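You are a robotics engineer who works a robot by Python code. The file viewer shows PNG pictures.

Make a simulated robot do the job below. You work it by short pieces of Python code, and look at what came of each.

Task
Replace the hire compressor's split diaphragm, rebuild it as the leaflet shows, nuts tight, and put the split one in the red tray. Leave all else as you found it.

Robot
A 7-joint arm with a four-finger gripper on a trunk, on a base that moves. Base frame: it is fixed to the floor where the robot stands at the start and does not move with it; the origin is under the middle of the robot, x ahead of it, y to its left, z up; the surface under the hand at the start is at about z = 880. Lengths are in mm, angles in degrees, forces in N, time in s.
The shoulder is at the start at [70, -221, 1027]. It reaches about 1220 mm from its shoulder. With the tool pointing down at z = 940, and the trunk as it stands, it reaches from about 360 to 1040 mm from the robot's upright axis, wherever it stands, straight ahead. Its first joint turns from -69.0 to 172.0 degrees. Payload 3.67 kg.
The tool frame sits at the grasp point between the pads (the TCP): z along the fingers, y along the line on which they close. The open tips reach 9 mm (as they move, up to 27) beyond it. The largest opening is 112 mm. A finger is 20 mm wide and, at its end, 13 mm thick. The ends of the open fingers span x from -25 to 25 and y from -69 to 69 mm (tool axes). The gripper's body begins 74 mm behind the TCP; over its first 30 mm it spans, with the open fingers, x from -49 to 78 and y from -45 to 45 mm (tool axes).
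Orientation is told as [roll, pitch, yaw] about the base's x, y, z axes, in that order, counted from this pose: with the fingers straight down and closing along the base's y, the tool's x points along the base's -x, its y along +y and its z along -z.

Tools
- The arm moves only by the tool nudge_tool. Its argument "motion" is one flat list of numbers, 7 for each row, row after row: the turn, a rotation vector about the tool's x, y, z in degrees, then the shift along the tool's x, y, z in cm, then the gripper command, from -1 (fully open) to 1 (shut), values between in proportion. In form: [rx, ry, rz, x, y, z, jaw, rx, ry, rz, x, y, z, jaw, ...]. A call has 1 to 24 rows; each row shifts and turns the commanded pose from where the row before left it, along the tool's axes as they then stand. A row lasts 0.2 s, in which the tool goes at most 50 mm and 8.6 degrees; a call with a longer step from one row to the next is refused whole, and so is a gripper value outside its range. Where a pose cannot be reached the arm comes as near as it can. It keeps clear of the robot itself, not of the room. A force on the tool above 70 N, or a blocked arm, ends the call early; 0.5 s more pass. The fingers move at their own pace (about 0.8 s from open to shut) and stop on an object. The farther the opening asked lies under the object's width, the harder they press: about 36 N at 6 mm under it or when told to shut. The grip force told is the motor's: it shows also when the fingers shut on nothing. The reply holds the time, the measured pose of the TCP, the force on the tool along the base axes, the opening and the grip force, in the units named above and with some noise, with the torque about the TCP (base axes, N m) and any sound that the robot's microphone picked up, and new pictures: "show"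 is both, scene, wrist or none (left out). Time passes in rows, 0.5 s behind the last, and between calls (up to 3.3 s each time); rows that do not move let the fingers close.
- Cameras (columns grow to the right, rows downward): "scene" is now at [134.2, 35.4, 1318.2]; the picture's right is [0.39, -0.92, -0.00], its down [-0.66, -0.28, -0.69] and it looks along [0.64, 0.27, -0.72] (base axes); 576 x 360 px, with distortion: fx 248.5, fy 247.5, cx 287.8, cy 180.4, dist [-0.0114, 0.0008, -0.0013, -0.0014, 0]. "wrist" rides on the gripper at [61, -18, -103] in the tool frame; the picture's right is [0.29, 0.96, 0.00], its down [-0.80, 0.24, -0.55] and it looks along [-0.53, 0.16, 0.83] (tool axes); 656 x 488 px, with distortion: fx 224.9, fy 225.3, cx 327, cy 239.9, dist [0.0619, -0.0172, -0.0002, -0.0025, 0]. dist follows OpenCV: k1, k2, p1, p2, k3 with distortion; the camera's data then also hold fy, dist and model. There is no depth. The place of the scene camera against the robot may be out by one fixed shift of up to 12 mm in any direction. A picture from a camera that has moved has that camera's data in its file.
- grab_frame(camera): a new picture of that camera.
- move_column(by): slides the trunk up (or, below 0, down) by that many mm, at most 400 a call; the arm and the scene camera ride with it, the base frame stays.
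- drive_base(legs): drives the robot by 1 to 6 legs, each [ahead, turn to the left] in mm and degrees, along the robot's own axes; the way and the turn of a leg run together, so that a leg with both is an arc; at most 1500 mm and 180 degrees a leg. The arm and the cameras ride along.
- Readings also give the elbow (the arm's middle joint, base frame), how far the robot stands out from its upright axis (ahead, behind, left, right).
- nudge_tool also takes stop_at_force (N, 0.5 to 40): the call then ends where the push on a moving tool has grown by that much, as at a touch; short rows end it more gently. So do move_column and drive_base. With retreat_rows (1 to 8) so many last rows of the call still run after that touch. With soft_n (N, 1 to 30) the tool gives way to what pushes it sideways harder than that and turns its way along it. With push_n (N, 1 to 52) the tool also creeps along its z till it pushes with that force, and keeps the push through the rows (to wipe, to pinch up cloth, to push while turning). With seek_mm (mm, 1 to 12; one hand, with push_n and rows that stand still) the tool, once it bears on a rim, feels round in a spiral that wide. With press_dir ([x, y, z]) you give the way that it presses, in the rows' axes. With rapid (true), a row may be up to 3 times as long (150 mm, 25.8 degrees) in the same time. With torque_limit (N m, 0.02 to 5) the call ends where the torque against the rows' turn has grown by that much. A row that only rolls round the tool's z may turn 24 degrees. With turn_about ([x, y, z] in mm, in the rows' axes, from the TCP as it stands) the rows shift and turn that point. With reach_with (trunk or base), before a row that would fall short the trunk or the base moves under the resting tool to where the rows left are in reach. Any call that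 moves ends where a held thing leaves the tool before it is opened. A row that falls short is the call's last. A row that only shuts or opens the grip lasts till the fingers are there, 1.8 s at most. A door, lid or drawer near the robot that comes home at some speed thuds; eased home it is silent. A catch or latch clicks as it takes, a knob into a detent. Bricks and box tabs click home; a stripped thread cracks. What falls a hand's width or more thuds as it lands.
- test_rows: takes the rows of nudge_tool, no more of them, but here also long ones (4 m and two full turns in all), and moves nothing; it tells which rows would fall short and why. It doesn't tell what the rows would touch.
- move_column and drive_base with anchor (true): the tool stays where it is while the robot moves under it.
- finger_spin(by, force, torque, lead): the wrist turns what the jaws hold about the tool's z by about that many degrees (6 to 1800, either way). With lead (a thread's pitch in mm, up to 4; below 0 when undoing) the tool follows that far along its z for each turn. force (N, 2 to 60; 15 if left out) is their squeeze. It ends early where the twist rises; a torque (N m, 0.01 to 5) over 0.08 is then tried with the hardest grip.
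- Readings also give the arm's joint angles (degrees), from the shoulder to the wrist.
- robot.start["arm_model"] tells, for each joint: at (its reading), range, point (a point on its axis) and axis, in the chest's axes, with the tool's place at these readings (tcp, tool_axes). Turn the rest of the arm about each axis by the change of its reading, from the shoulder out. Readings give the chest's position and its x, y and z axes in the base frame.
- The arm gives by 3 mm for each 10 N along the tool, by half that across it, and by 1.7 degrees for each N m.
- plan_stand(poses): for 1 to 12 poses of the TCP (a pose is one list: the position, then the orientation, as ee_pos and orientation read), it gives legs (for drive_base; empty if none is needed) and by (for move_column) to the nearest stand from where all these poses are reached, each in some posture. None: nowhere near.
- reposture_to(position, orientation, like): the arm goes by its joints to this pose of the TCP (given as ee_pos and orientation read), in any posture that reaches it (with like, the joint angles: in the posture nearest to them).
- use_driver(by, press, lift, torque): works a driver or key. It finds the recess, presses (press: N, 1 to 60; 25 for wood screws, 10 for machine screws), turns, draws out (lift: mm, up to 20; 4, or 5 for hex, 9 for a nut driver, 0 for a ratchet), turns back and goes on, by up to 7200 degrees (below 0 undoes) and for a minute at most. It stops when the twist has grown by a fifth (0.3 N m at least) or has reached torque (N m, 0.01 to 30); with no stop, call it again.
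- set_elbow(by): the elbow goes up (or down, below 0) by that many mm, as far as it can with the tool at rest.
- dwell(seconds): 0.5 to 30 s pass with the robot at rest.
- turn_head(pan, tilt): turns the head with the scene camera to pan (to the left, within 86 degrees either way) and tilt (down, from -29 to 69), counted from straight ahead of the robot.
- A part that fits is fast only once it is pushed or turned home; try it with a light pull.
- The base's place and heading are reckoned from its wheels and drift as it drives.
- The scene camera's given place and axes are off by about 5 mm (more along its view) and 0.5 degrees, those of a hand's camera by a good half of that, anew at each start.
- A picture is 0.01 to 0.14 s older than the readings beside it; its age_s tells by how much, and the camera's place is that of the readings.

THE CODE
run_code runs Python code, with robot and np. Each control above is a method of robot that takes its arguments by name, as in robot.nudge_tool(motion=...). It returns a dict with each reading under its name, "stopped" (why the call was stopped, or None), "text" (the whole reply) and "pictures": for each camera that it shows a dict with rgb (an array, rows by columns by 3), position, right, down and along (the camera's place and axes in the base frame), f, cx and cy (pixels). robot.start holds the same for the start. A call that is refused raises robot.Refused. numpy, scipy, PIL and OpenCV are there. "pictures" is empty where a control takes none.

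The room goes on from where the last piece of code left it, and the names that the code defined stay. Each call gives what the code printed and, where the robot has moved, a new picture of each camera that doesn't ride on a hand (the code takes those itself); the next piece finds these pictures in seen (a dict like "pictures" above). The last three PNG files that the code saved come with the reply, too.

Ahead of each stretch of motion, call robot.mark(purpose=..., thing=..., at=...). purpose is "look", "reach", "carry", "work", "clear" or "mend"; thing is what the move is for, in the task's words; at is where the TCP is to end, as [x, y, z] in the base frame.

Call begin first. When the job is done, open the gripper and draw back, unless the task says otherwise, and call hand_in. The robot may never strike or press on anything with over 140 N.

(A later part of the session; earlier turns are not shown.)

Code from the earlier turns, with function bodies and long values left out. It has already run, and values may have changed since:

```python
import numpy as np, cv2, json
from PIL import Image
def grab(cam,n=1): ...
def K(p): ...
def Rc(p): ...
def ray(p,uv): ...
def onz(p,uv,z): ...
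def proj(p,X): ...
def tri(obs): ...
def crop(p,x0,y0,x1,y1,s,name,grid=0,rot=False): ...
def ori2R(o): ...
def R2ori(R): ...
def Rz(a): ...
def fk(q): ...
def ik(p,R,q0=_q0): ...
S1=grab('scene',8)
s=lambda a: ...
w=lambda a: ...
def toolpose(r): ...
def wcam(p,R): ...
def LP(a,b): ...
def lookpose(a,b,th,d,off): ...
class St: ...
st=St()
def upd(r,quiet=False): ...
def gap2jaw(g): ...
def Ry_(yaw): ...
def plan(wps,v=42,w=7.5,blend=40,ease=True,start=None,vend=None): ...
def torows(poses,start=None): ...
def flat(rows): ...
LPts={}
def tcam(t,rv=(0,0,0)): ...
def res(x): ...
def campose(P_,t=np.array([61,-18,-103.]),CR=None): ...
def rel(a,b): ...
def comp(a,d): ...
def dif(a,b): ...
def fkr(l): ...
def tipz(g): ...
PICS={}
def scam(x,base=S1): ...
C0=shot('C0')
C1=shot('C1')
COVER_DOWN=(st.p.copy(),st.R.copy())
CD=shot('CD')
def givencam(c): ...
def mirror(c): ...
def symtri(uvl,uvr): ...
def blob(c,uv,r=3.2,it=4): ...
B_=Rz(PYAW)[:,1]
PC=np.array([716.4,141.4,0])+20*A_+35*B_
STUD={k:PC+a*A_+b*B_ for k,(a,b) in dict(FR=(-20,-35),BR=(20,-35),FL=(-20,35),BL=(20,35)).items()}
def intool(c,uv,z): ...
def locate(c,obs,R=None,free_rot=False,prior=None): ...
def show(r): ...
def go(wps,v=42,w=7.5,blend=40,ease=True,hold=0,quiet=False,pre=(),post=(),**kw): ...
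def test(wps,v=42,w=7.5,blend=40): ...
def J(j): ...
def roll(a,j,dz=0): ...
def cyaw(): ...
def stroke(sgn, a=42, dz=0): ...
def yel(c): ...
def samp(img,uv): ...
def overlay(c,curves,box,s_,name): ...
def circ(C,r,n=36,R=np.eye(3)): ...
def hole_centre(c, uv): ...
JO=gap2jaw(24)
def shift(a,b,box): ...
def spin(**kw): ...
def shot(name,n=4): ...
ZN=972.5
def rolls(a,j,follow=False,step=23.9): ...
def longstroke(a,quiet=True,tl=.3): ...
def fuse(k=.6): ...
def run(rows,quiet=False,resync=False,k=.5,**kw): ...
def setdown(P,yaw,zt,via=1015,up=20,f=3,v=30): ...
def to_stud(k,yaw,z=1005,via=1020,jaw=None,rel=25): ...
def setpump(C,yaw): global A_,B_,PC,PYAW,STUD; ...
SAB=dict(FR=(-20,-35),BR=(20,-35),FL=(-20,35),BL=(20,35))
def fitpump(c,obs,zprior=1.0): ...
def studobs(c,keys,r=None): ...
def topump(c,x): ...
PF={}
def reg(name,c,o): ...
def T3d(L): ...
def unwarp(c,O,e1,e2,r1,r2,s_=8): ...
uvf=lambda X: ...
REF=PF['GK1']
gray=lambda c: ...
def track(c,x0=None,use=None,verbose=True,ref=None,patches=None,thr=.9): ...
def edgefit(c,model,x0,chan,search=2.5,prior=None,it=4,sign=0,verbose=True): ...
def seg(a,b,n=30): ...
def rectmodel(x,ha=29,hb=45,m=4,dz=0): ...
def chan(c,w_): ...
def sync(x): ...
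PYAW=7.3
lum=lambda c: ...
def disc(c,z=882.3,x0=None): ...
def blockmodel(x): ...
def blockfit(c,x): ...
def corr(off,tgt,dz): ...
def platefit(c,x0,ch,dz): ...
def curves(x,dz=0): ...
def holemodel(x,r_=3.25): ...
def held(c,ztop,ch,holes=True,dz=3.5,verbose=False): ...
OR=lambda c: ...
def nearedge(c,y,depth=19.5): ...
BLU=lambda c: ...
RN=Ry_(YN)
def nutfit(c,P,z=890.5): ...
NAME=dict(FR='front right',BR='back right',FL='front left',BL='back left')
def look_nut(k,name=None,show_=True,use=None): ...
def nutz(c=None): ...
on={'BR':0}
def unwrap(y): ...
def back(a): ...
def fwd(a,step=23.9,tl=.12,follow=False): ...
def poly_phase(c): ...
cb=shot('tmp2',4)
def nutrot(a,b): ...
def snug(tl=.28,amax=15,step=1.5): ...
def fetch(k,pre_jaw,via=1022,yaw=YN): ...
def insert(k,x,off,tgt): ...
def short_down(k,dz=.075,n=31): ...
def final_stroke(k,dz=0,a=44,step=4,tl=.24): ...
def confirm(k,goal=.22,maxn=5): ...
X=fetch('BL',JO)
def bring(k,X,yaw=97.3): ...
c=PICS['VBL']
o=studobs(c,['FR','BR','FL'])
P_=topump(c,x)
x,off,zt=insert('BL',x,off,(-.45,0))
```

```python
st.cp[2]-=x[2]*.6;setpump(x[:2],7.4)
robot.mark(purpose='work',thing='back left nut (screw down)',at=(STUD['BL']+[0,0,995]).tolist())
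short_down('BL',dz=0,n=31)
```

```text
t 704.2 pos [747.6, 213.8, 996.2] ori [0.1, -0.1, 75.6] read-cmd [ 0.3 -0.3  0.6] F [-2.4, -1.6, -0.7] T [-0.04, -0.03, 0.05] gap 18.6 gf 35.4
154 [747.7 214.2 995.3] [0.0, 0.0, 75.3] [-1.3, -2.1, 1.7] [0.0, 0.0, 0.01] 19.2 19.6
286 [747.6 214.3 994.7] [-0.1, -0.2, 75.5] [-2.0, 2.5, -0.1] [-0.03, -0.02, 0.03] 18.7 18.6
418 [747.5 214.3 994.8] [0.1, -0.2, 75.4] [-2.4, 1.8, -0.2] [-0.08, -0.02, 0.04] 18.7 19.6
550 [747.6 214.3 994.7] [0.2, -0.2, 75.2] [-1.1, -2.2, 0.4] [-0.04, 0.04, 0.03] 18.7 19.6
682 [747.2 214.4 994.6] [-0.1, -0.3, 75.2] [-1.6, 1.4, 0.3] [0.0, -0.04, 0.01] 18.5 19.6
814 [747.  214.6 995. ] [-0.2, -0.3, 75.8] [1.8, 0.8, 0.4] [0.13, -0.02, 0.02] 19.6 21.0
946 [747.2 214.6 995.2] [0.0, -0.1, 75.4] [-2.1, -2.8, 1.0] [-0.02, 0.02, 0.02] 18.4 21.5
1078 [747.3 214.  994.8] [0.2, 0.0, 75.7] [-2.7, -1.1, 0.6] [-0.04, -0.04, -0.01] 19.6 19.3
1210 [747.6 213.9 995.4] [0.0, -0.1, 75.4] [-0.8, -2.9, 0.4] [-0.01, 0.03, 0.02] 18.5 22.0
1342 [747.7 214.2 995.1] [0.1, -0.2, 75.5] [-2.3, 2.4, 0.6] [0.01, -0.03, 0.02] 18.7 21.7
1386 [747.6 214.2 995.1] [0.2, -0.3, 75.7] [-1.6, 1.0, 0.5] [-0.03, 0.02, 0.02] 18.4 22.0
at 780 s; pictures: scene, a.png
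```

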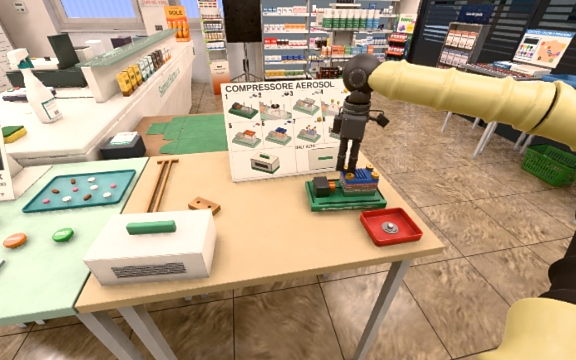

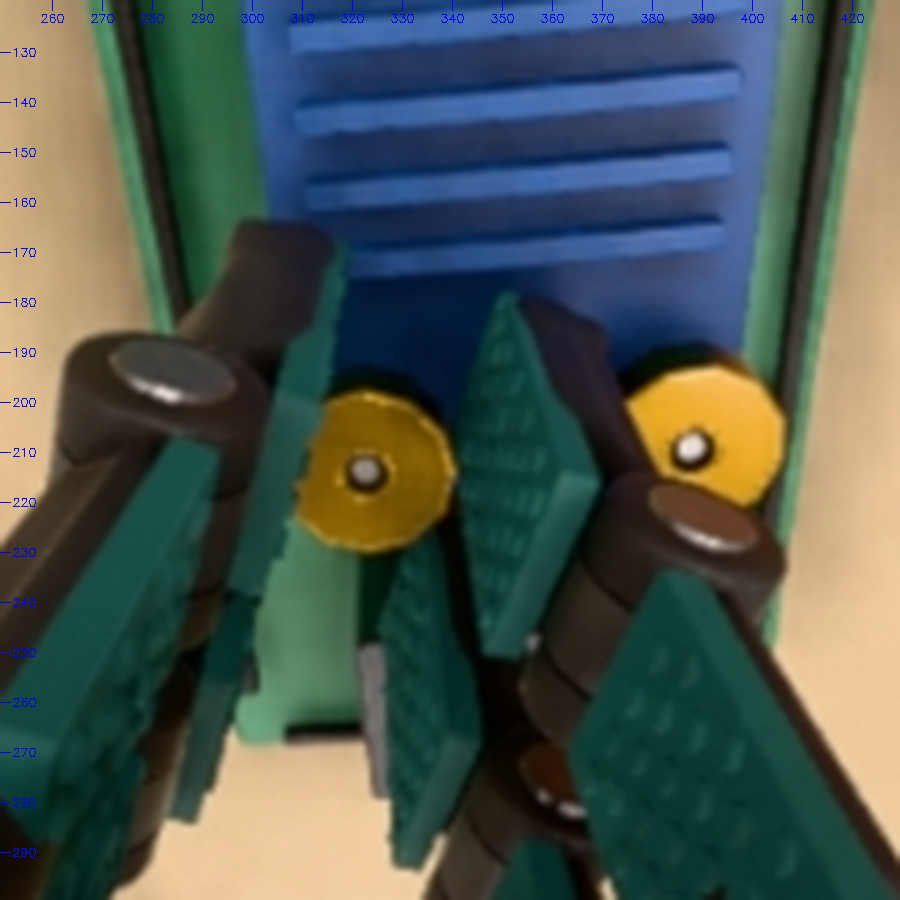

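```python
r=final_stroke('BL',step=8.8,tl=.2)
if not r['stopped']: r=final_stroke('BL',a=24,step=4,tl=.27)
if r['wrist_torque'][2]<.22: r=confirm('BL',goal=.23)
print(on,cyaw())
```

```text
t 783.8 pos [747.0, 214.5, 995.7] ori [0.0, 0.0, 75.7] read-cmd [-0.7  0.2  0.4] F [-1.6, 0.2, 3.8] T [-0.04, -0.01, 0.08] gap 19.5 gf 36.0
    BL 1429.8 23.0
t 788.7 pos [746.7, 213.9, 996.1] ori [0.0, -0.2, 96.2] read-cmd [-0.6 -0.6  1. ] F [-0.3, 2.5, 1.5] T [0.02, -0.1, 0.23] gap 18.8 gf 35.9
    BL 1453.1 22.5
{'BR': 1468.6000000000001, 'FL': 1469.6, 'FR': 1446.6999999999998, 'BL': 1453.1} 95.39999999999992
at 789 s; pictures: scene
```

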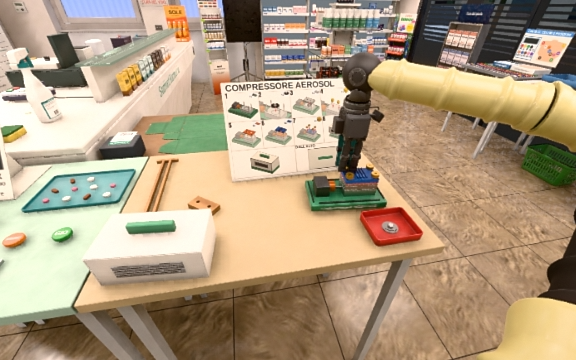

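```python
r=run([roll(1.7,1)]*3,k=0)
CB=33.8
CC=PC+CB*B_
robot.mark(purpose='reach',thing="cover's handle",at=COVER_DOWN[0].tolist())
r=go([(st.cp+[0,0,16],None,JO),(CC+[0,0,1030],Ry_(97.4),gap2jaw(60))],v=14,blend=10,pre=[J(JO)])
Z1=shot('Z1',6);xZ=track(Z1);PZ=topump(Z1,xZ)
o=studobs(Z1,STUD);xs=fitpump(Z1,[((*SAB[k],ZN),uv) for k,uv in o.items()])
crop(Z1,0,0,656,400,2,'a.png',20);crop(Z1,240,30,440,230,6,'b.png',10)
```

```text
t 789.6 pos [746.7, 213.9, 996.1] ori [0.0, -0.2, 91.3] read-cmd [-0.6 -0.6  1. ] F [1.8, -0.7, 2.0] T [-0.05, -0.06, 0.25] gap 18.8 gf 35.3
t 791.5 pos [728.2, 210.5, 1032.2] ori [-0.3, -0.1, 97.3] read-cmd [-0.1  0.6  2.2] F [-0.6, 1.0, -0.4] T [-0.01, -0.02, 0.01] gap 60.2 gf 0.1
track [ 7.3287e+02  1.7798e+02 -3.7000e-01  7.1700e+00] [0, 1, 2, 4, 5, 6, 8, 9] rms 0.21
pump [7.3252e+02 1.7774e+02 9.0000e-02 7.3000e+00] was [732.67 176.38] 7.4 res [-0.08  0.02  0.03 -0.06 -0.03  0.06  0.1  -0.  ]
at 791 s; pictures: scene, a.png, b.png
```

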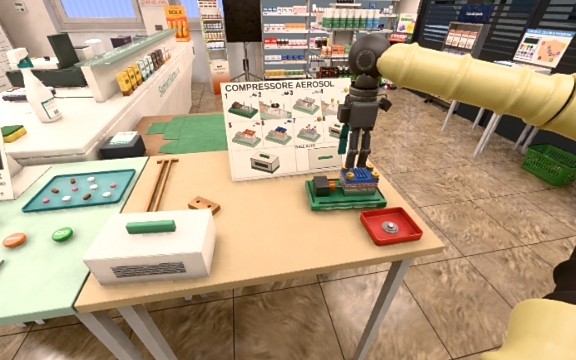

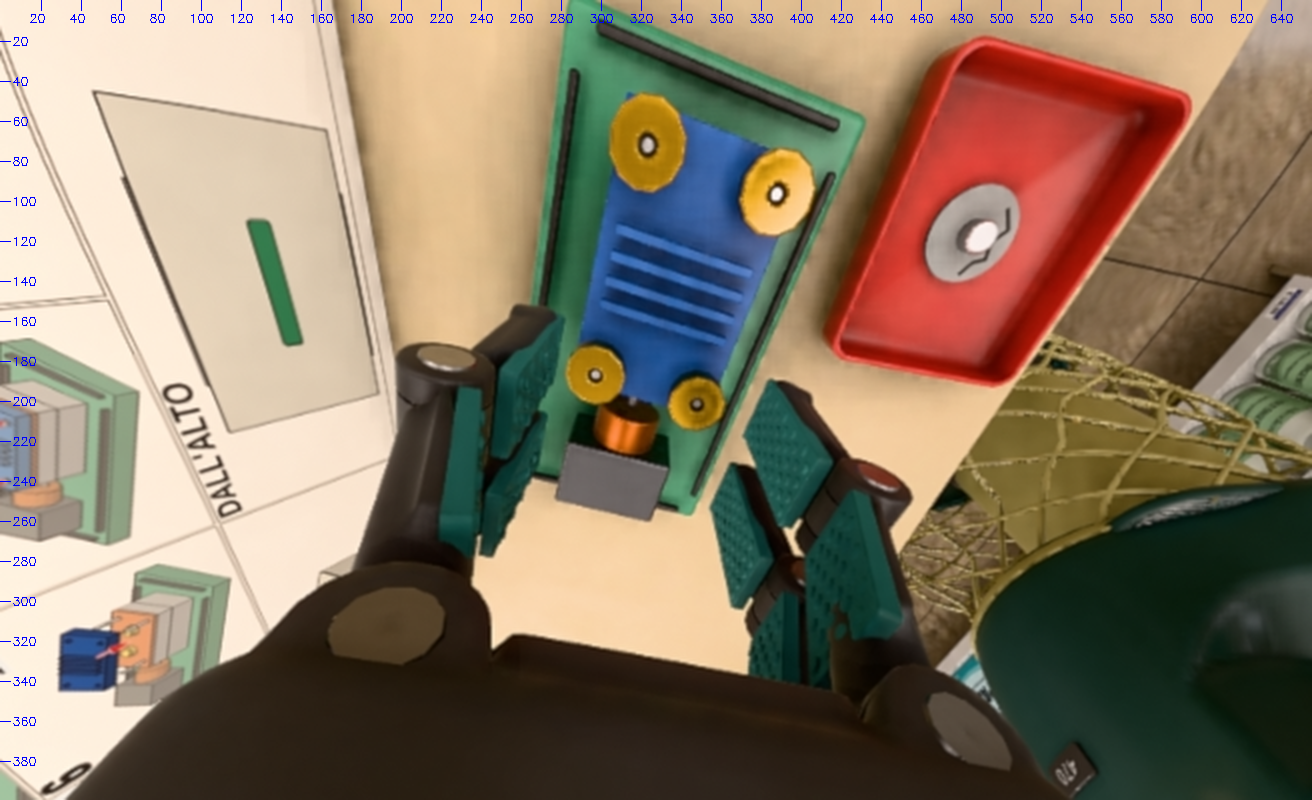

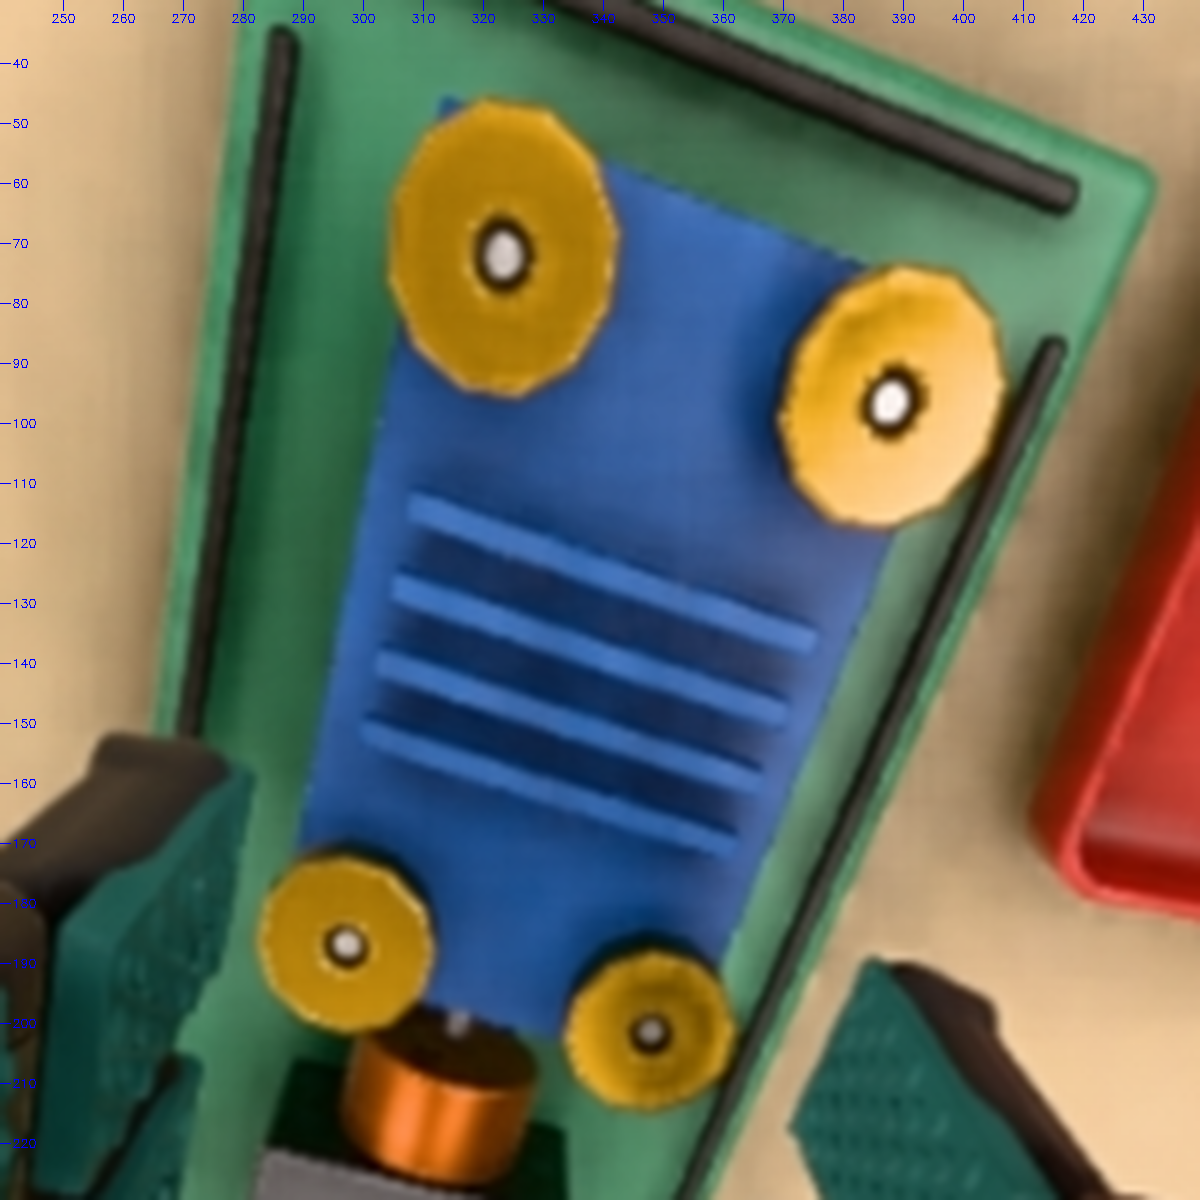

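```python
xZ=np.array([732.7,177.85,-.15,7.25]);PZ=topump(Z1,xZ)
# lips' centre lines
def lipcentre(c,a,b,n):
    off=[]
    for X in seg(a,b,25):
        t=np.arange(-5,5.01,.2);v=samp(chan(c,(0,1,0)),proj(c,X+t[:,None]*np.array(n)));lo=v.min();th=lo+.45*(min(v[:6].max(),v[-6:].max())-lo);wt=np.clip(th-v,0,None);off.append((t*wt).sum()/wt.sum())
    return round(float(np.median(off)),2)
for nm,c in(('Z1',PZ),('REF',REF)):
    print(nm,'back',53+lipcentre(c,(53,-40,909),(53,-10,909),(1,0,0)),'front',-53+lipcentre(c,(-53,-40,909),(-53,0,909),(1,0,0)),'right',-64+lipcentre(c,(-30,-64,909),(30,-64,909),(0,1,0)),'left',131.5+lipcentre(c,(-43,131.5,909),(-38,131.5,909),(0,1,0)))
Pl=np.array([LPts[k] for k in('TL','g12','g56','g67','g78','gL')]);cl=Pl.mean(0);nl=np.linalg.svd(Pl-cl)[2][2]
def onleaf(c,uv): d=ray(c,uv);return c['position']+d*((cl-c['position'])@nl)/(d@nl)
LPATCH=[(uv,onleaf(Z1,uv)[2]-xZ[2],h) for uv,h in[((47,46),7),((162,64),7),((187,196),7),((114,215),7),((130,113),9),((146,169),8),((52,149),7),((88,197),9),((78,288),9),((45,330),10)]]+[((588,53),900,9),((497,188),900,8),((575,100),900,7)][:2]
print([round(z) for _,z,_ in LPATCH])
setpump(xZ[:2],7.25);st.cp[2]-=xZ[2]
def covermodel(x,ha=59.,hb=104.):
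    R=Rz(x[3]);C=np.array(x[:3]);ha,hb=(x[4],x[5]) if len(x)>4 else (ha,hb)
    return [seg(a,b)@R.T+C for a,b in[((ha,-85,0),(ha,30,0)),((-ha,0,0),(-ha,-98,0)),((-55,-hb,0),(-40,-hb,0)),((-18,hb,0),(18,hb,0))]]
for nm,c in(('C0',C0),('C1',C1)):
    x=track(c,ref=PZ,patches=LPATCH,thr=.85);p,R=c['tool'];print(nm,'tool in present pump frame',(Rz(-x[3])@(p-x[:3])).round(2),round(R2ori(R)[2]-90-x[3],2))
P=COVER_DOWN[0]
r=go([((P[0],P[1],1045),Ry_(98.2),gap2jaw(36)),((P[0],P[1],1018),None)],v=40,blend=15)
Y1=shot('Y1');crop(Y1,220,60,440,320,4,'a.png',10)
```

```text
Z1 back 52.22 front -51.55 right -61.82 left 130.21
REF back 52.19 front -51.82 right -62.23 left 130.33
[952, 896, 898, 952, 923, 924, 967, 962, 987, 1012, 900, 900]
track [ 7.3208e+02  1.7578e+02 -1.7000e-01  7.5400e+00] [0, 1, 2, 3, 4, 5, 6, 7, 8, 9, 10, 11] rms 0.34
C0 tool in present pump frame [-5.80000e-01  3.89400e+01  1.01587e+03] 0.66
track [7.3159e+02 1.7615e+02 4.3000e-01 7.4800e+00] [0, 1, 2, 3, 4, 5, 6, 7, 8, 9, 10, 11] rms 0.1
C1 tool in present pump frame [1.30000e-01 3.85600e+01 1.02707e+03] 0.72
t 795.4 pos [493.4, 636.7, 1017.9] ori [0.1, -0.2, 98.3] read-cmd [-0.3 -0.9 -0.1] F [0.0, 0.7, -0.2] T [0.01, 0.03, -0.01] gap 35.9 gf 0.1
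at 795 s; pictures: scene, a.png
```

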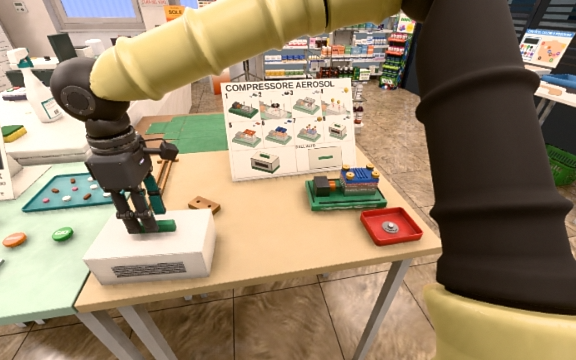

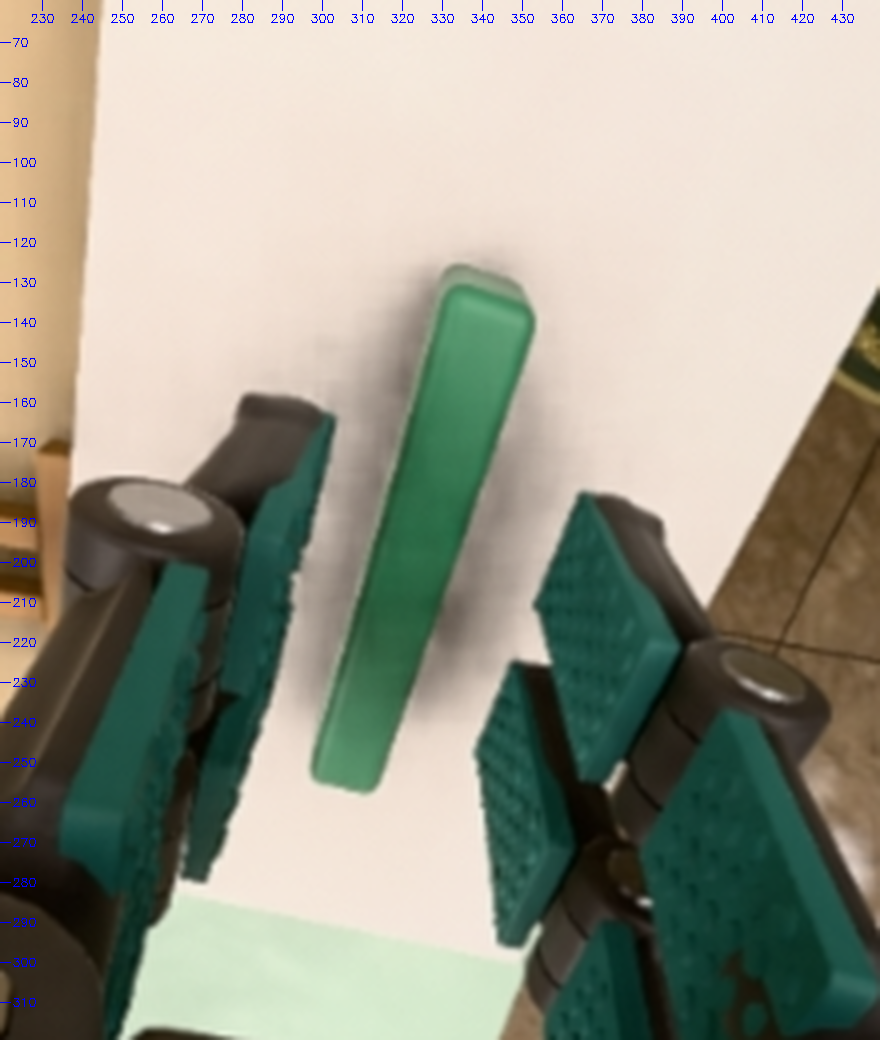

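```python
WH=lambda c:chan(c,(0,0,1))
def coverfit(c,ztop_tool,x_off=3.,free=True,dims=(58.5,103.5)):
    p,R=c['tool'];q=p+R@np.array([x_off,0,ztop_tool]);x0=[q[0],q[1],q[2],R2ori(R)[2]-90,*dims]
    pr=[10,10,.01,1,3,3] if free else [10,10,.5,1,.01,.01]
    y=edgefit(c,covermodel,x0,WH(c),search=6,prior=np.array(pr)*3,verbose=False)
    y=edgefit(c,covermodel,y,WH(c),search=2,prior=np.array(pr)*3)
    print('   in tool',(R.T@(y[:3]-p)).round(2),'yaw',round(y[3]+90-R2ori(R)[2],2));return y
y=coverfit(C1,26.5);ims=[overlay(C1,[(L,(255,0,0)) for L in covermodel(y)],(180,0,560,340),2,None)]
y0_=coverfit(CD,26.5)
y1=coverfit(Y1,1018-963.2);ims.append(overlay(Y1,[(L,(255,0,0)) for L in covermodel(y1)],(180,0,560,340),2,None))
Image.fromarray(np.hstack(ims)).save('a.png')
for z in(985,987,989):
    P_=np.array([onz(Y1,uv,z) for uv in[(331.3,129.3),(354.3,136.8),(313,258.5),(296.3,254.6)]]);print(z,P_.mean(0).round(2),np.linalg.norm(P_[0]-P_[3]).round(1),np.linalg.norm(P_[0]-P_[1]).round(1))
```

```text
edge [ 727.43  212.51 1001.      8.13   59.45  103.77] n 118 mad 0.1
   in tool [ 2.03 -0.31 26.5 ] yaw -0.07
edge [494.31 635.75 963.19   8.18  59.46 103.87] n 117 mad 0.1
   in tool [ 1.97 -0.34 26.5 ] yaw -0.02
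edge [495.51 636.6  962.98   8.18  59.94 104.74] n 118 mad 0.1
   in tool [ 1.   -1.57 54.8 ] yaw -0.12
985 [495.82 636.96 985.  ] 89.4 13.3
987 [496.17 636.08 987.  ] 88.1 13.1
989 [496.51 635.21 989.  ] 86.8 12.9
at 795 s; pictures: a.png
```

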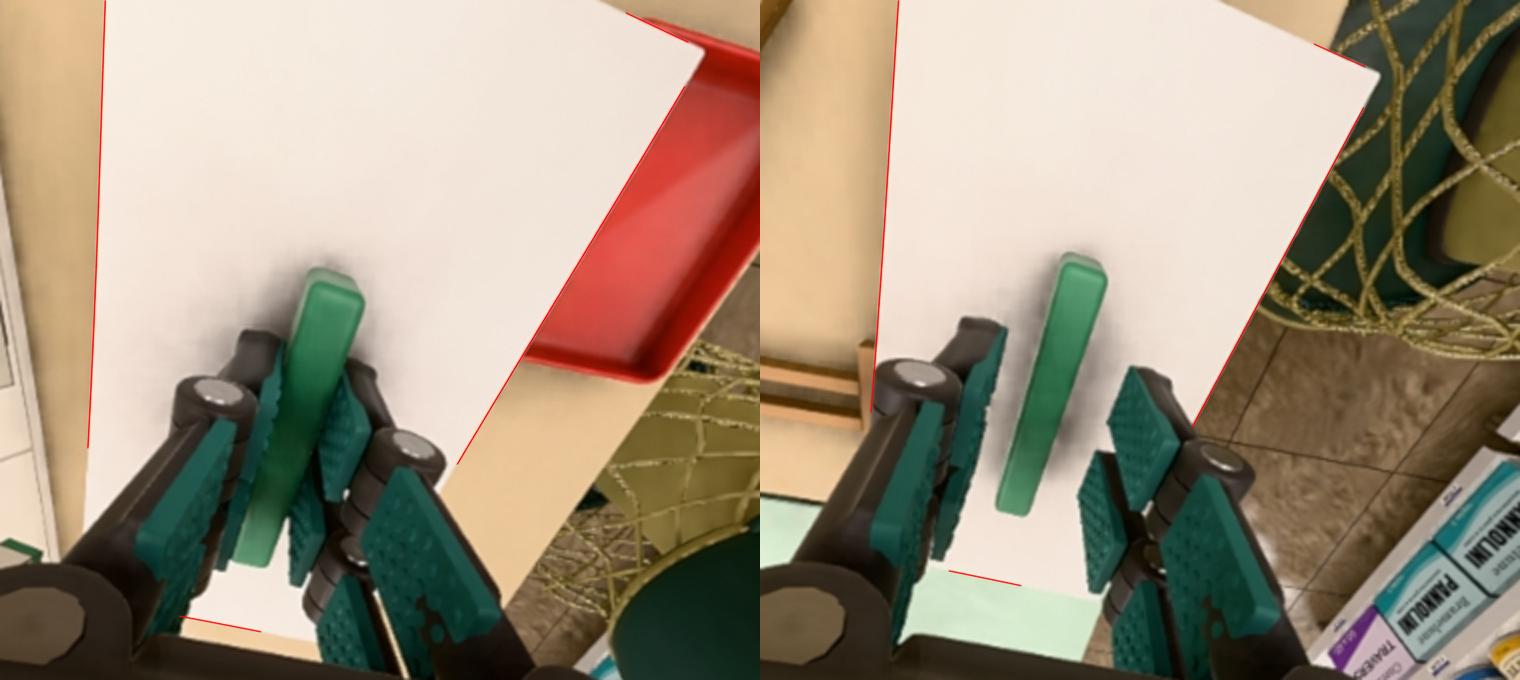

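```python
def regauto(name,c,keys,C0_):
    global STUD
    sv=(PC.copy(),PYAW);setpump(C0_[:2],C0_[2]);o=studobs(c,keys);x=reg(name,c,o);setpump(*sv);return x
regauto('cb',cb,['FR','FL','BL','BR'],(731.0,178.0,7.5));PF['Z1']=PZ
def lipobs(c,a,b,n):
    out=[]
    for X in seg(a,b,12):
        t=np.arange(-6,6.01,.2);uv=proj(c,X+t[:,None]*np.array(n))
        if uv.min()<2 or uv[:,0].max()>652: continue
        g=samp(chan(c,(-1,1,0)),uv);l=samp(chan(c,(0,1,0)),uv)
        if min(g[:4].mean(),g[-4:].mean())<15 and max(g[:4].mean(),g[-4:].mean())<15: continue
        hi=min(g[:10].max(),g[-10:].max());lo=g.min()
        if hi-lo<15: continue
        wt=np.clip(lo+.5*(hi-lo)-g,0,None);wd=(wt>0).sum()*.2
        if 2<wd<7: out.append(X+np.array(n)*(t*wt).sum()/wt.sum())
    return np.array(out)
LIP=dict(back=((52,-40,909),(52,110,909),(1,0,0),0),front=((-52,-40,909),(-52,110,909),(1,0,0),0),right=((-40,-62,909),(40,-62,909),(0,1,0),1),left=((-44,130.5,909),(44,130.5,909),(0,1,0),1))
for ln,(a,b,n,ax) in LIP.items():
    rows_=[]
    for nm in('N1','N2','N3','B1','F1','G1','HD1','GK1','cb','Z1'):
        X=lipobs(PF[nm],a,b,n)
        if len(X)>=2:
            cpos=PF[nm]['position'];m=np.median(X[:,ax]);rows_.append((nm,len(X),round(m,2),round((m-cpos[ax])/(cpos[2]-909),3)))
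    A=np.array([[1,q[3]] for q in rows_]);sol_=np.linalg.lstsq(A,np.array([q[2] for q in rows_]),rcond=None)[0]
    print(ln,rows_,'->pos',sol_[0].round(2),'z',(909+sol_[1]).round(2))
```

```text
cb pump [731.03 178.06   0.84   7.53] was [731. 178.] 7.5 res [-0.3   0.35  0.32 -0.03 -0.27 -0.03  0.2  -0.31]
back [('B1', 8, np.float64(53.0), np.float64(0.183)), ('F1', 6, np.float64(55.0), np.float64(0.407)), ('HD1', 6, np.float64(52.94), np.float64(0.184)), ('GK1', 5, np.float64(52.93), np.float64(0.179)), ('cb', 10, np.float64(55.48), np.float64(0.411)), ('Z1', 8, np.float64(52.75), np.float64(0.165))] ->pos 51.11 z 919.12
front [('N1', 12, np.float64(-53.3), np.float64(0.101)), ('N2', 12, np.float64(-52.38), np.float64(0.142)), ('N3', 12, np.float64(-53.04), np.float64(0.172)), ('B1', 4, np.float64(-53.58), np.float64(-0.352)), ('F1', 7, np.float64(-52.63), np.float64(-0.134)), ('G1', 11, np.float64(-53.06), np.float64(-0.106)), ('HD1', 10, np.float64(-53.68), np.float64(-0.351)), ('GK1', 12, np.float64(-53.68), np.float64(-0.357)), ('cb', 6, np.float64(-53.03), np.float64(-0.166)), ('Z1', 7, np.float64(-53.51), np.float64(-0.306))] ->pos -52.99 z 910.49
right [('N1', 3, np.float64(-67.03), np.float64(-0.529)), ('N2', 3, np.float64(-62.47), np.float64(-0.034)), ('N3', 6, np.float64(-62.7), np.float64(-0.188)), ('B1', 12, np.float64(-63.43), np.float64(0.172)), ('F1', 12, np.float64(-62.96), np.float64(-0.174)), ('G1', 10, np.float64(-63.14), np.float64(-0.295)), ('HD1', 12, np.float64(-63.38), np.float64(-0.012)), ('GK1', 12, np.float64(-63.13), np.float64(-0.009)), ('cb', 2, np.float64(-65.63), np.float64(-0.419)), ('Z1', 12, np.float64(-63.16), np.float64(-0.148))] ->pos -62.87 z 914.08
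left [('N1', 5, np.float64(132.61), np.float64(0.322))] ->pos 120.15 z 947.69
at 795 s; pictures: none, as the robot has not moved
```

```python
DIM=(59.45,103.8);CB=34.3
y1=coverfit(Y1,54,1.,free=False,dims=DIM);y1=edgefit(Y1,covermodel,y1,WH(Y1),search=2,prior=[30,30,30,3,.01,.01])
r=go([((y1[0],y1[1],y1[2]+28.3),Ry_(y1[3]+90),gap2jaw(28))],v=12,post=[J(1),J(1)])
CC=PC+CB*B_;Rc_=Ry_(PYAW+90)
robot.mark(purpose='carry',thing='cover',at=[CC[0],CC[1],1017])
r=go([((st.cp[0],st.cp[1],1125),None),(CC+[0,0,1132],Rc_),(CC+[0,0,1098],Rc_)],v=38,blend=22)
def look_cover(nm):
    c=shot(nm);x=track(c,ref=PZ,patches=LPATCH,thr=.8);y=coverfit(c,28.3,0,free=False,dims=DIM);y=edgefit(c,covermodel,y,WH(c),search=2,prior=[30,30,30,3,.01,.01],verbose=False)
    p,R=c['tool'];bot=y[:3]+R[:,2]*83
    off=Rz(-x[3])@(bot-x[:3])-[0,CB,0];print('cover rim vs base (a,b,z)',off.round(2),'yaw',round(y[3]-x[3],2),'in tool',(R.T@(y[:3]-p)).round(2));return x,y,off
x,y,off=look_cover('Y2');crop(PICS['Y2'],0,0,656,400,2,'a.png',20)
crop(grab('scene',4),280,90,420,230,8,'b.png',10)
```

```text
edge [495.71 636.07 964.38   8.16  59.41 103.82] n 117 mad 0.1
   in tool [ 1.55 -1.7  53.4 ] yaw -0.14
edge [495.72 636.07 964.38   8.16  59.4  103.82] n 117 mad 0.1
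t 797.2 pos [495.0, 636.1, 991.9] ori [0.3, -0.1, 98.2] read-cmd [-0.7  0.  -0.8] F [0.2, 0.0, -0.2] T [-0.07, 0.02, 0.0] gap 14.1 gf 35.5 mean force: [0.3, 0.09, -0.03]
t 802.2 pos [727.8, 208.1, 1098.6] ori [0.1, 0.3, 97.2] read-cmd [-0.6 -3.8  0.6] F [-0.1, 1.3, -3.5] T [0.01, -0.01, 0.0] gap 14.1 gf 35.5
track [ 7.3289e+02  1.7651e+02 -3.7000e-01  7.2500e+00] [0, 1, 2, 3, 4, 5, 7, 8, 9, 10, 11] rms 0.2
edge [ 728.6   210.1  1069.42    7.13   59.75  103.76] n 115 mad 0.1
   in tool [-0.17 -0.41 29.13] yaw -0.07
cover rim vs base (a,b,z) [-1.6000e-01 -8.7000e-01  9.8679e+02] yaw -0.11 in tool [-0.17 -0.41 29.13]
at 802 s; pictures: scene, a.png, b.png
```

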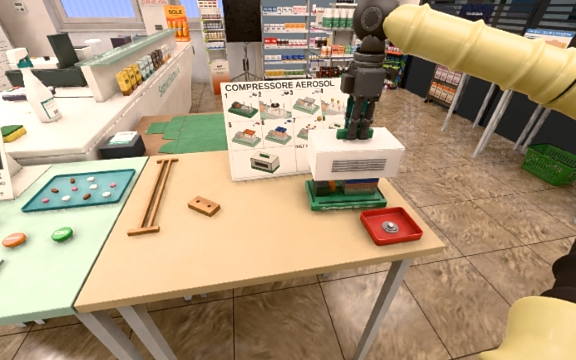

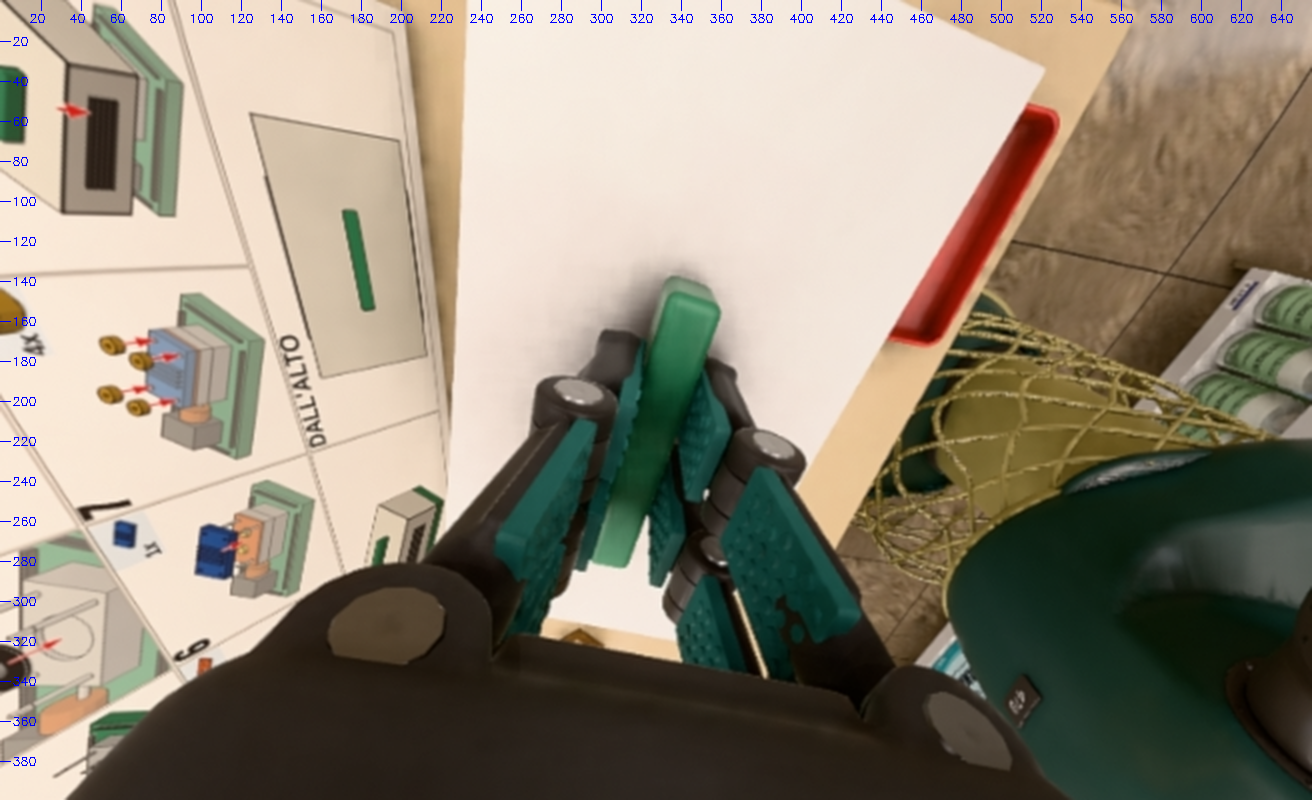

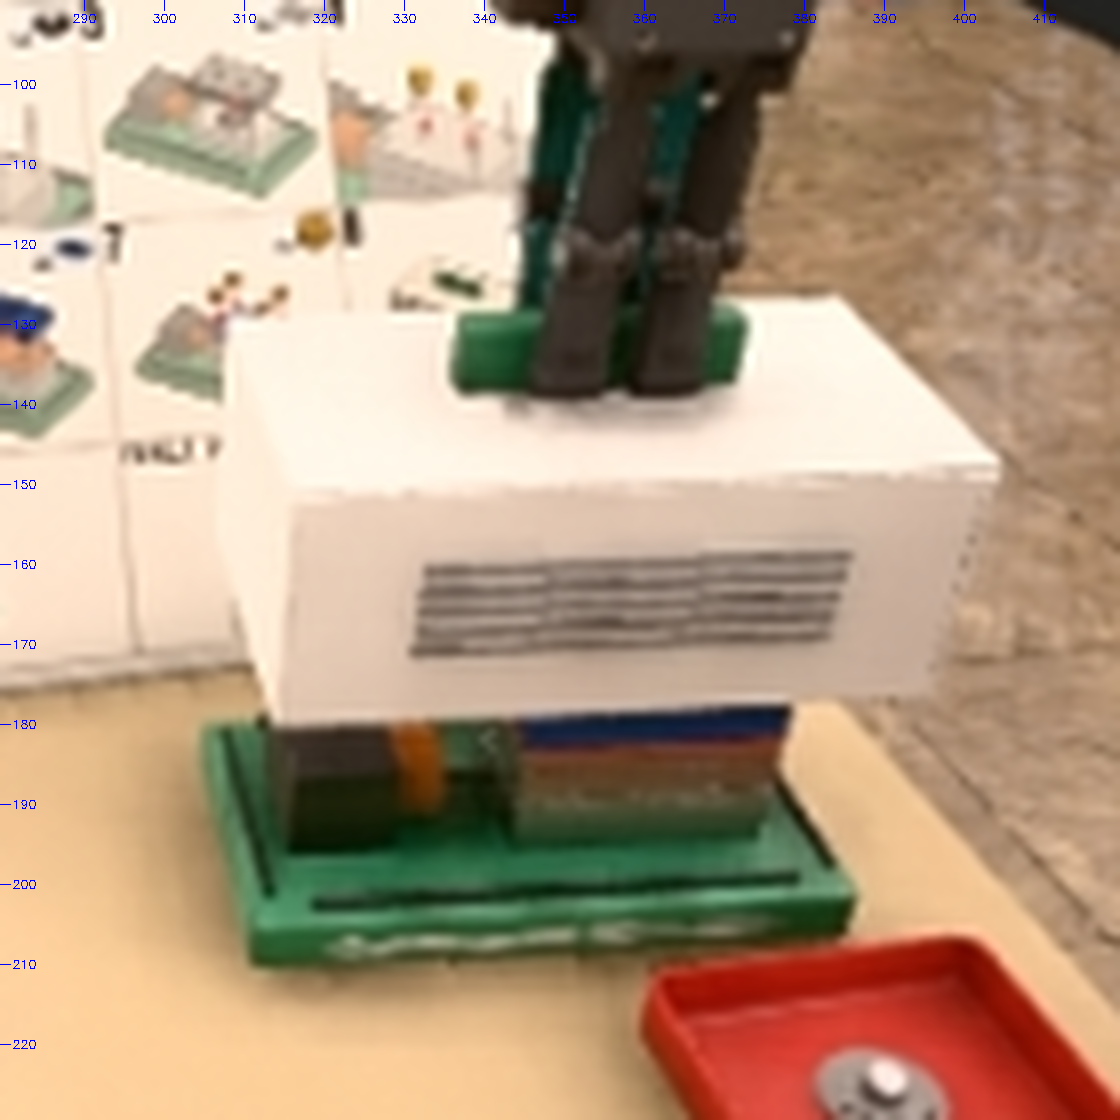

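```python
print(st.cp, st.p, st.jaw, off)
print(corr(off,(0,0),-68))
```

```text
[ 728.24977527  210.04324333 1098.54655422] [ 727.8  208.1 1098.6] 1.0 [-1.60190154e-01 -8.66257254e-01  9.86794071e+02]
[ 728.29936393  210.92279065 1030.54655422]
at 802 s; pictures: none, as the robot has not moved
```

```python
r=go([(corr(off,(0,0),-68),Rc_)],v=12,stop_at_force=5,k=0)
x,y,off=look_cover('Y3')
print(st.cp,st.p)
```

```text
t 805.4 pos [729.5, 213.8, 1030.7] ori [0.1, 0.3, 97.2] read-cmd [1.2 2.9 0.2] F [0.0, 0.2, -3.6] T [-0.04, 0.01, -0.01] gap 14.1 gf 35.9
track [7.325e+02 1.740e+02 6.500e-01 7.290e+00] [0, 1, 2, 3, 4, 5, 6, 7, 8, 9, 10, 11] rms 0.24
edge [ 728.58  210.94 1001.35    7.22   59.8   103.77] n 118 mad 0.12
   in tool [-0.14 -0.33 29.19] yaw 0.02
cover rim vs base (a,b,z) [6.500e-01 2.400e+00 9.177e+02] yaw -0.07 in tool [-0.13 -0.33 29.2 ]
[ 728.29936393  210.92279065 1030.54655422] [ 729.5  213.8 1030.7]
at 805 s; pictures: scene
```

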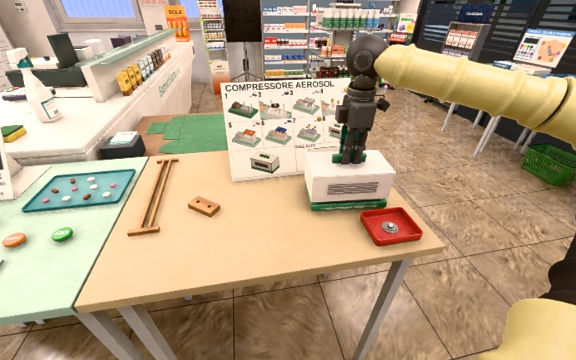

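```python
offs=[]
for i in range(4):
    x,y,off=look_cover('Y3_%d'%i);offs.append(off);print(PICS['Y3_%d'%i]['tool'][0].round(1))
print(np.mean(offs,0))
from PIL import Image
Image.fromarray(PICS['Y3_0']['rgb']).resize((1312,976),Image.LANCZOS).save('a.png')
```

```text
track [7.3251e+02 1.7401e+02 6.4000e-01 7.2900e+00] [0, 1, 2, 3, 4, 5, 6, 7, 8, 9, 10, 11] rms 0.24
edge [ 728.58  210.94 1001.34    7.22   59.81  103.77] n 118 mad 0.1
   in tool [-0.13 -0.33 29.2 ] yaw 0.02
cover rim vs base (a,b,z) [6.400e-01 2.400e+00 9.177e+02] yaw -0.07 in tool [-0.14 -0.32 29.2 ]
[ 728.3  210.9 1030.5]
track [7.3250e+02 1.7401e+02 6.4000e-01 7.2900e+00] [0, 1, 2, 3, 4, 5, 6, 7, 8, 9, 10, 11] rms 0.24
edge [ 728.58  210.94 1001.36    7.22   59.8   103.77] n 118 mad 0.11
   in tool [-0.14 -0.33 29.18] yaw 0.02
cover rim vs base (a,b,z) [6.5000e-01 2.4000e+00 9.1772e+02] yaw -0.07 in tool [-0.14 -0.33 29.18]
[ 728.3  210.9 1030.5]
track [7.3250e+02 1.7401e+02 6.5000e-01 7.2900e+00] [0, 1, 2, 3, 4, 5, 6, 7, 8, 9, 10, 11] rms 0.23
edge [ 728.57  210.93 1001.34    7.21   59.8   103.77] n 118 mad 0.11
   in tool [-0.13 -0.32 29.2 ] yaw 0.01
cover rim vs base (a,b,z) [6.400e-01 2.400e+00 9.177e+02] yaw -0.07 in tool [-0.13 -0.32 29.2 ]
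[ 728.3  210.9 1030.5]
track [7.3250e+02 1.7401e+02 6.5000e-01 7.2900e+00] [0, 1, 2, 3, 4, 5, 6, 7, 8, 9, 10, 11] rms 0.23
edge [ 728.58  210.93 1001.35    7.21   59.8   103.77] n 118 mad 0.11
   in tool [-0.13 -0.33 29.2 ] yaw 0.01
cover rim vs base (a,b,z) [6.5000e-01 2.3900e+00 9.1771e+02] yaw -0.08 in tool [-0.13 -0.33 29.2 ]
[ 728.3  210.9 1030.5]
[6.42996803e-01 2.39773782e+00 9.17707858e+02]
at 805 s; pictures: a.png
```

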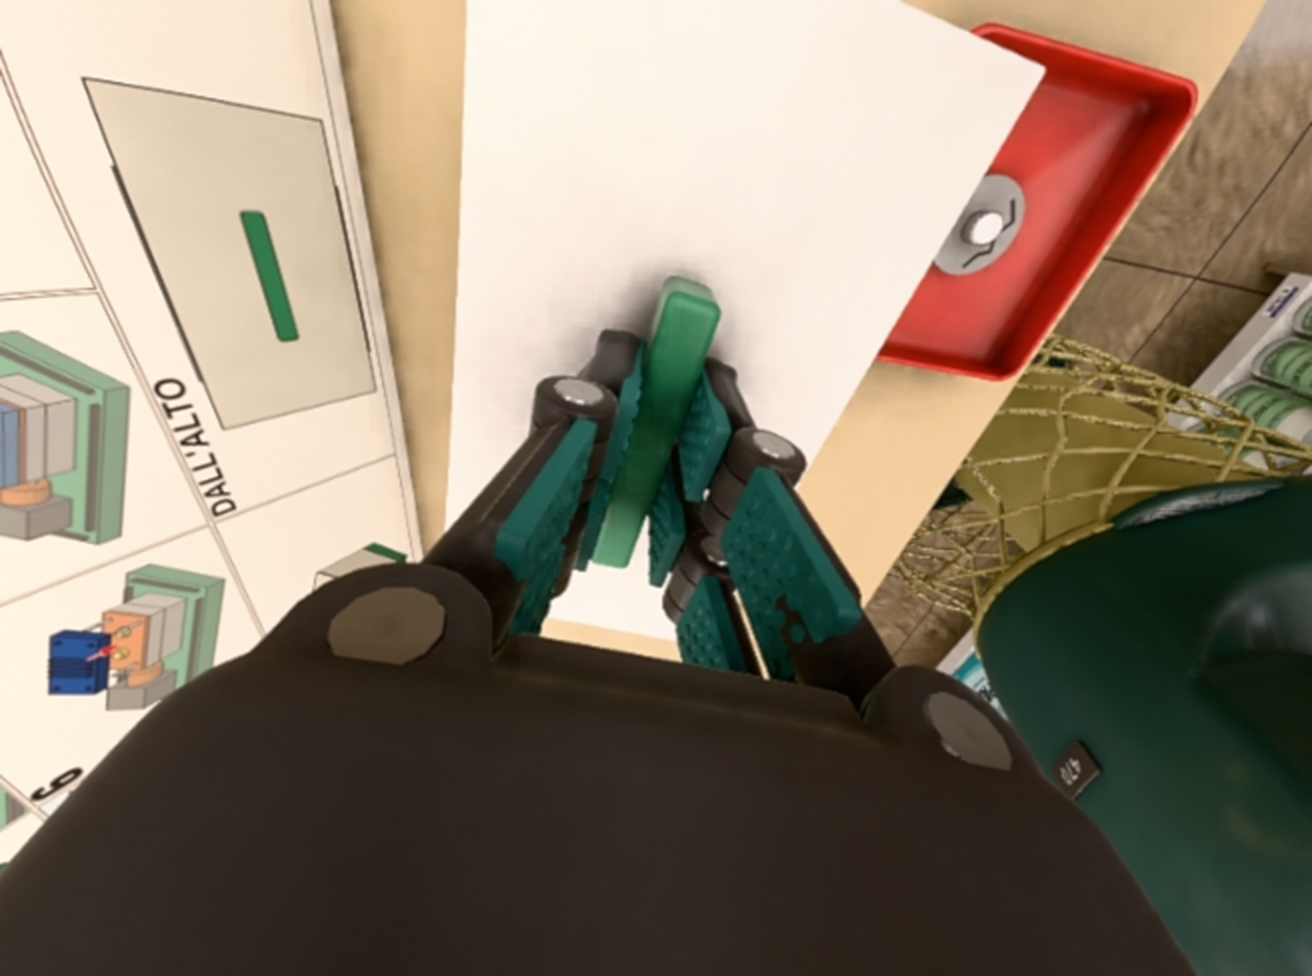

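```python
r=go([(corr(off,(0,0),-4),Rc_)],v=3,ease=False,stop_at_force=5,k=0)
x,y,off=look_cover('Y4')
print(st.cp,st.p)
```

```text
t 806.1 pos [727.7, 210.2, 1026.6] ori [0.1, 0.3, 97.2] read-cmd [-0.3  1.7  0.1] F [0.1, -0.3, -2.3] T [-0.03, -0.02, 0.03] gap 14.1 gf 35.8
track [ 7.3185e+02  1.7458e+02 -5.0000e-02  7.2700e+00] [0, 1, 2, 3, 4, 5, 6, 7, 8, 9, 10, 11] rms 0.28
edge [728.24 208.51 997.35   7.22  59.81 103.77] n 117 mad 0.1
   in tool [-0.16 -0.33 29.19] yaw 0.02
cover rim vs base (a,b,z) [ 5.6000e-01 -6.2000e-01  9.1441e+02] yaw -0.05 in tool [-0.16 -0.33 29.19]
[ 727.96035571  208.4661258  1026.54655422] [ 727.7  210.2 1026.6]
at 806 s; pictures: scene
```

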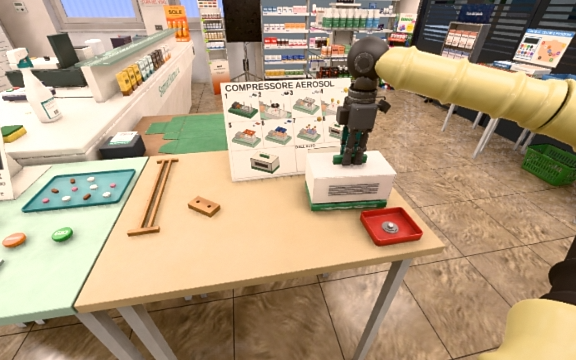

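```python
r=go([(corr(off,(0.2,-0.3),-10.5),Rc_)],v=1.5,ease=False,stop_at_force=6,k=0)
print(r['stopped'])
x,y,off=look_cover('Y5')
print(st.cp,st.p)
```

```text
t 808.5 pos [728.0, 210.4, 1018.8] ori [0.3, -0.2, 97.3] read-cmd [0.3 1.7 0. ] F [-0.5, 0.7, -0.9] T [-0.11, -0.07, 0.02] gap 14.1 gf 35.5 stopped in row 8: the force on the tool changed by as much as was asked; the commanded pose now lies on the row's line, as far along as the tool got
stopped in row 8: the force on the tool changed by as much as was asked; the commanded pose now lies on the row's line, as far along as the tool got
track [7.3152e+02 1.7475e+02 6.5000e-01 7.3300e+00] [0, 1, 2, 3, 4, 5, 6, 7, 8, 9, 10, 11] rms 0.26
edge [727.76 209.31 990.09   7.33  59.44 103.8 ] n 116 mad 0.1
   in tool [-0.53 -0.33 28.68] yaw 0.03
cover rim vs base (a,b,z) [2.5000e-01 7.5000e-01 9.0645e+02] yaw -0.01 in tool [-0.53 -0.33 28.68]
[ 727.66243783  208.66720897 1018.76999172] [ 728.   210.4 1018.8]
at 809 s; pictures: scene
```

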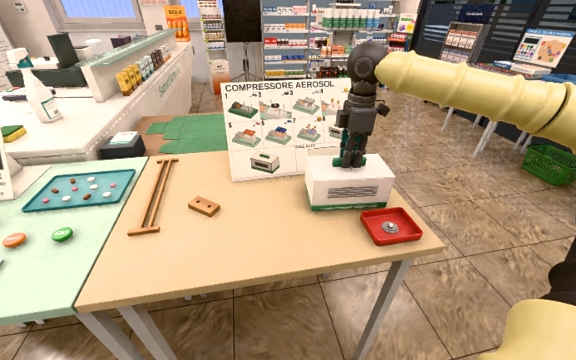

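```python
Sx=grab('scene',8)
print(type(S1), type(Sx))
def cr(p,box,s=7):
    a=np.clip(p['rgb'],0,255).astype(np.uint8);x0,y0,x1,y1=box
    return Image.fromarray(a[y0:y1,x0:x1]).resize(((x1-x0)*s,(y1-y0)*s),Image.BICUBIC)
box=(290,130,430,250)
A=cr(S1,box,6);B=cr(Sx,box,6)
im=Image.new('RGB',(A.width*2,A.height));im.paste(A,(0,0));im.paste(B,(A.width,0));im.save('a.png')
print(S1['position'],Sx['position'])
```

```text
<class 'dict'> <class 'dict'>
[ 155.1  361.6 1335.2] [ 155.6  360.8 1337.5]
at 809 s; pictures: a.png
```

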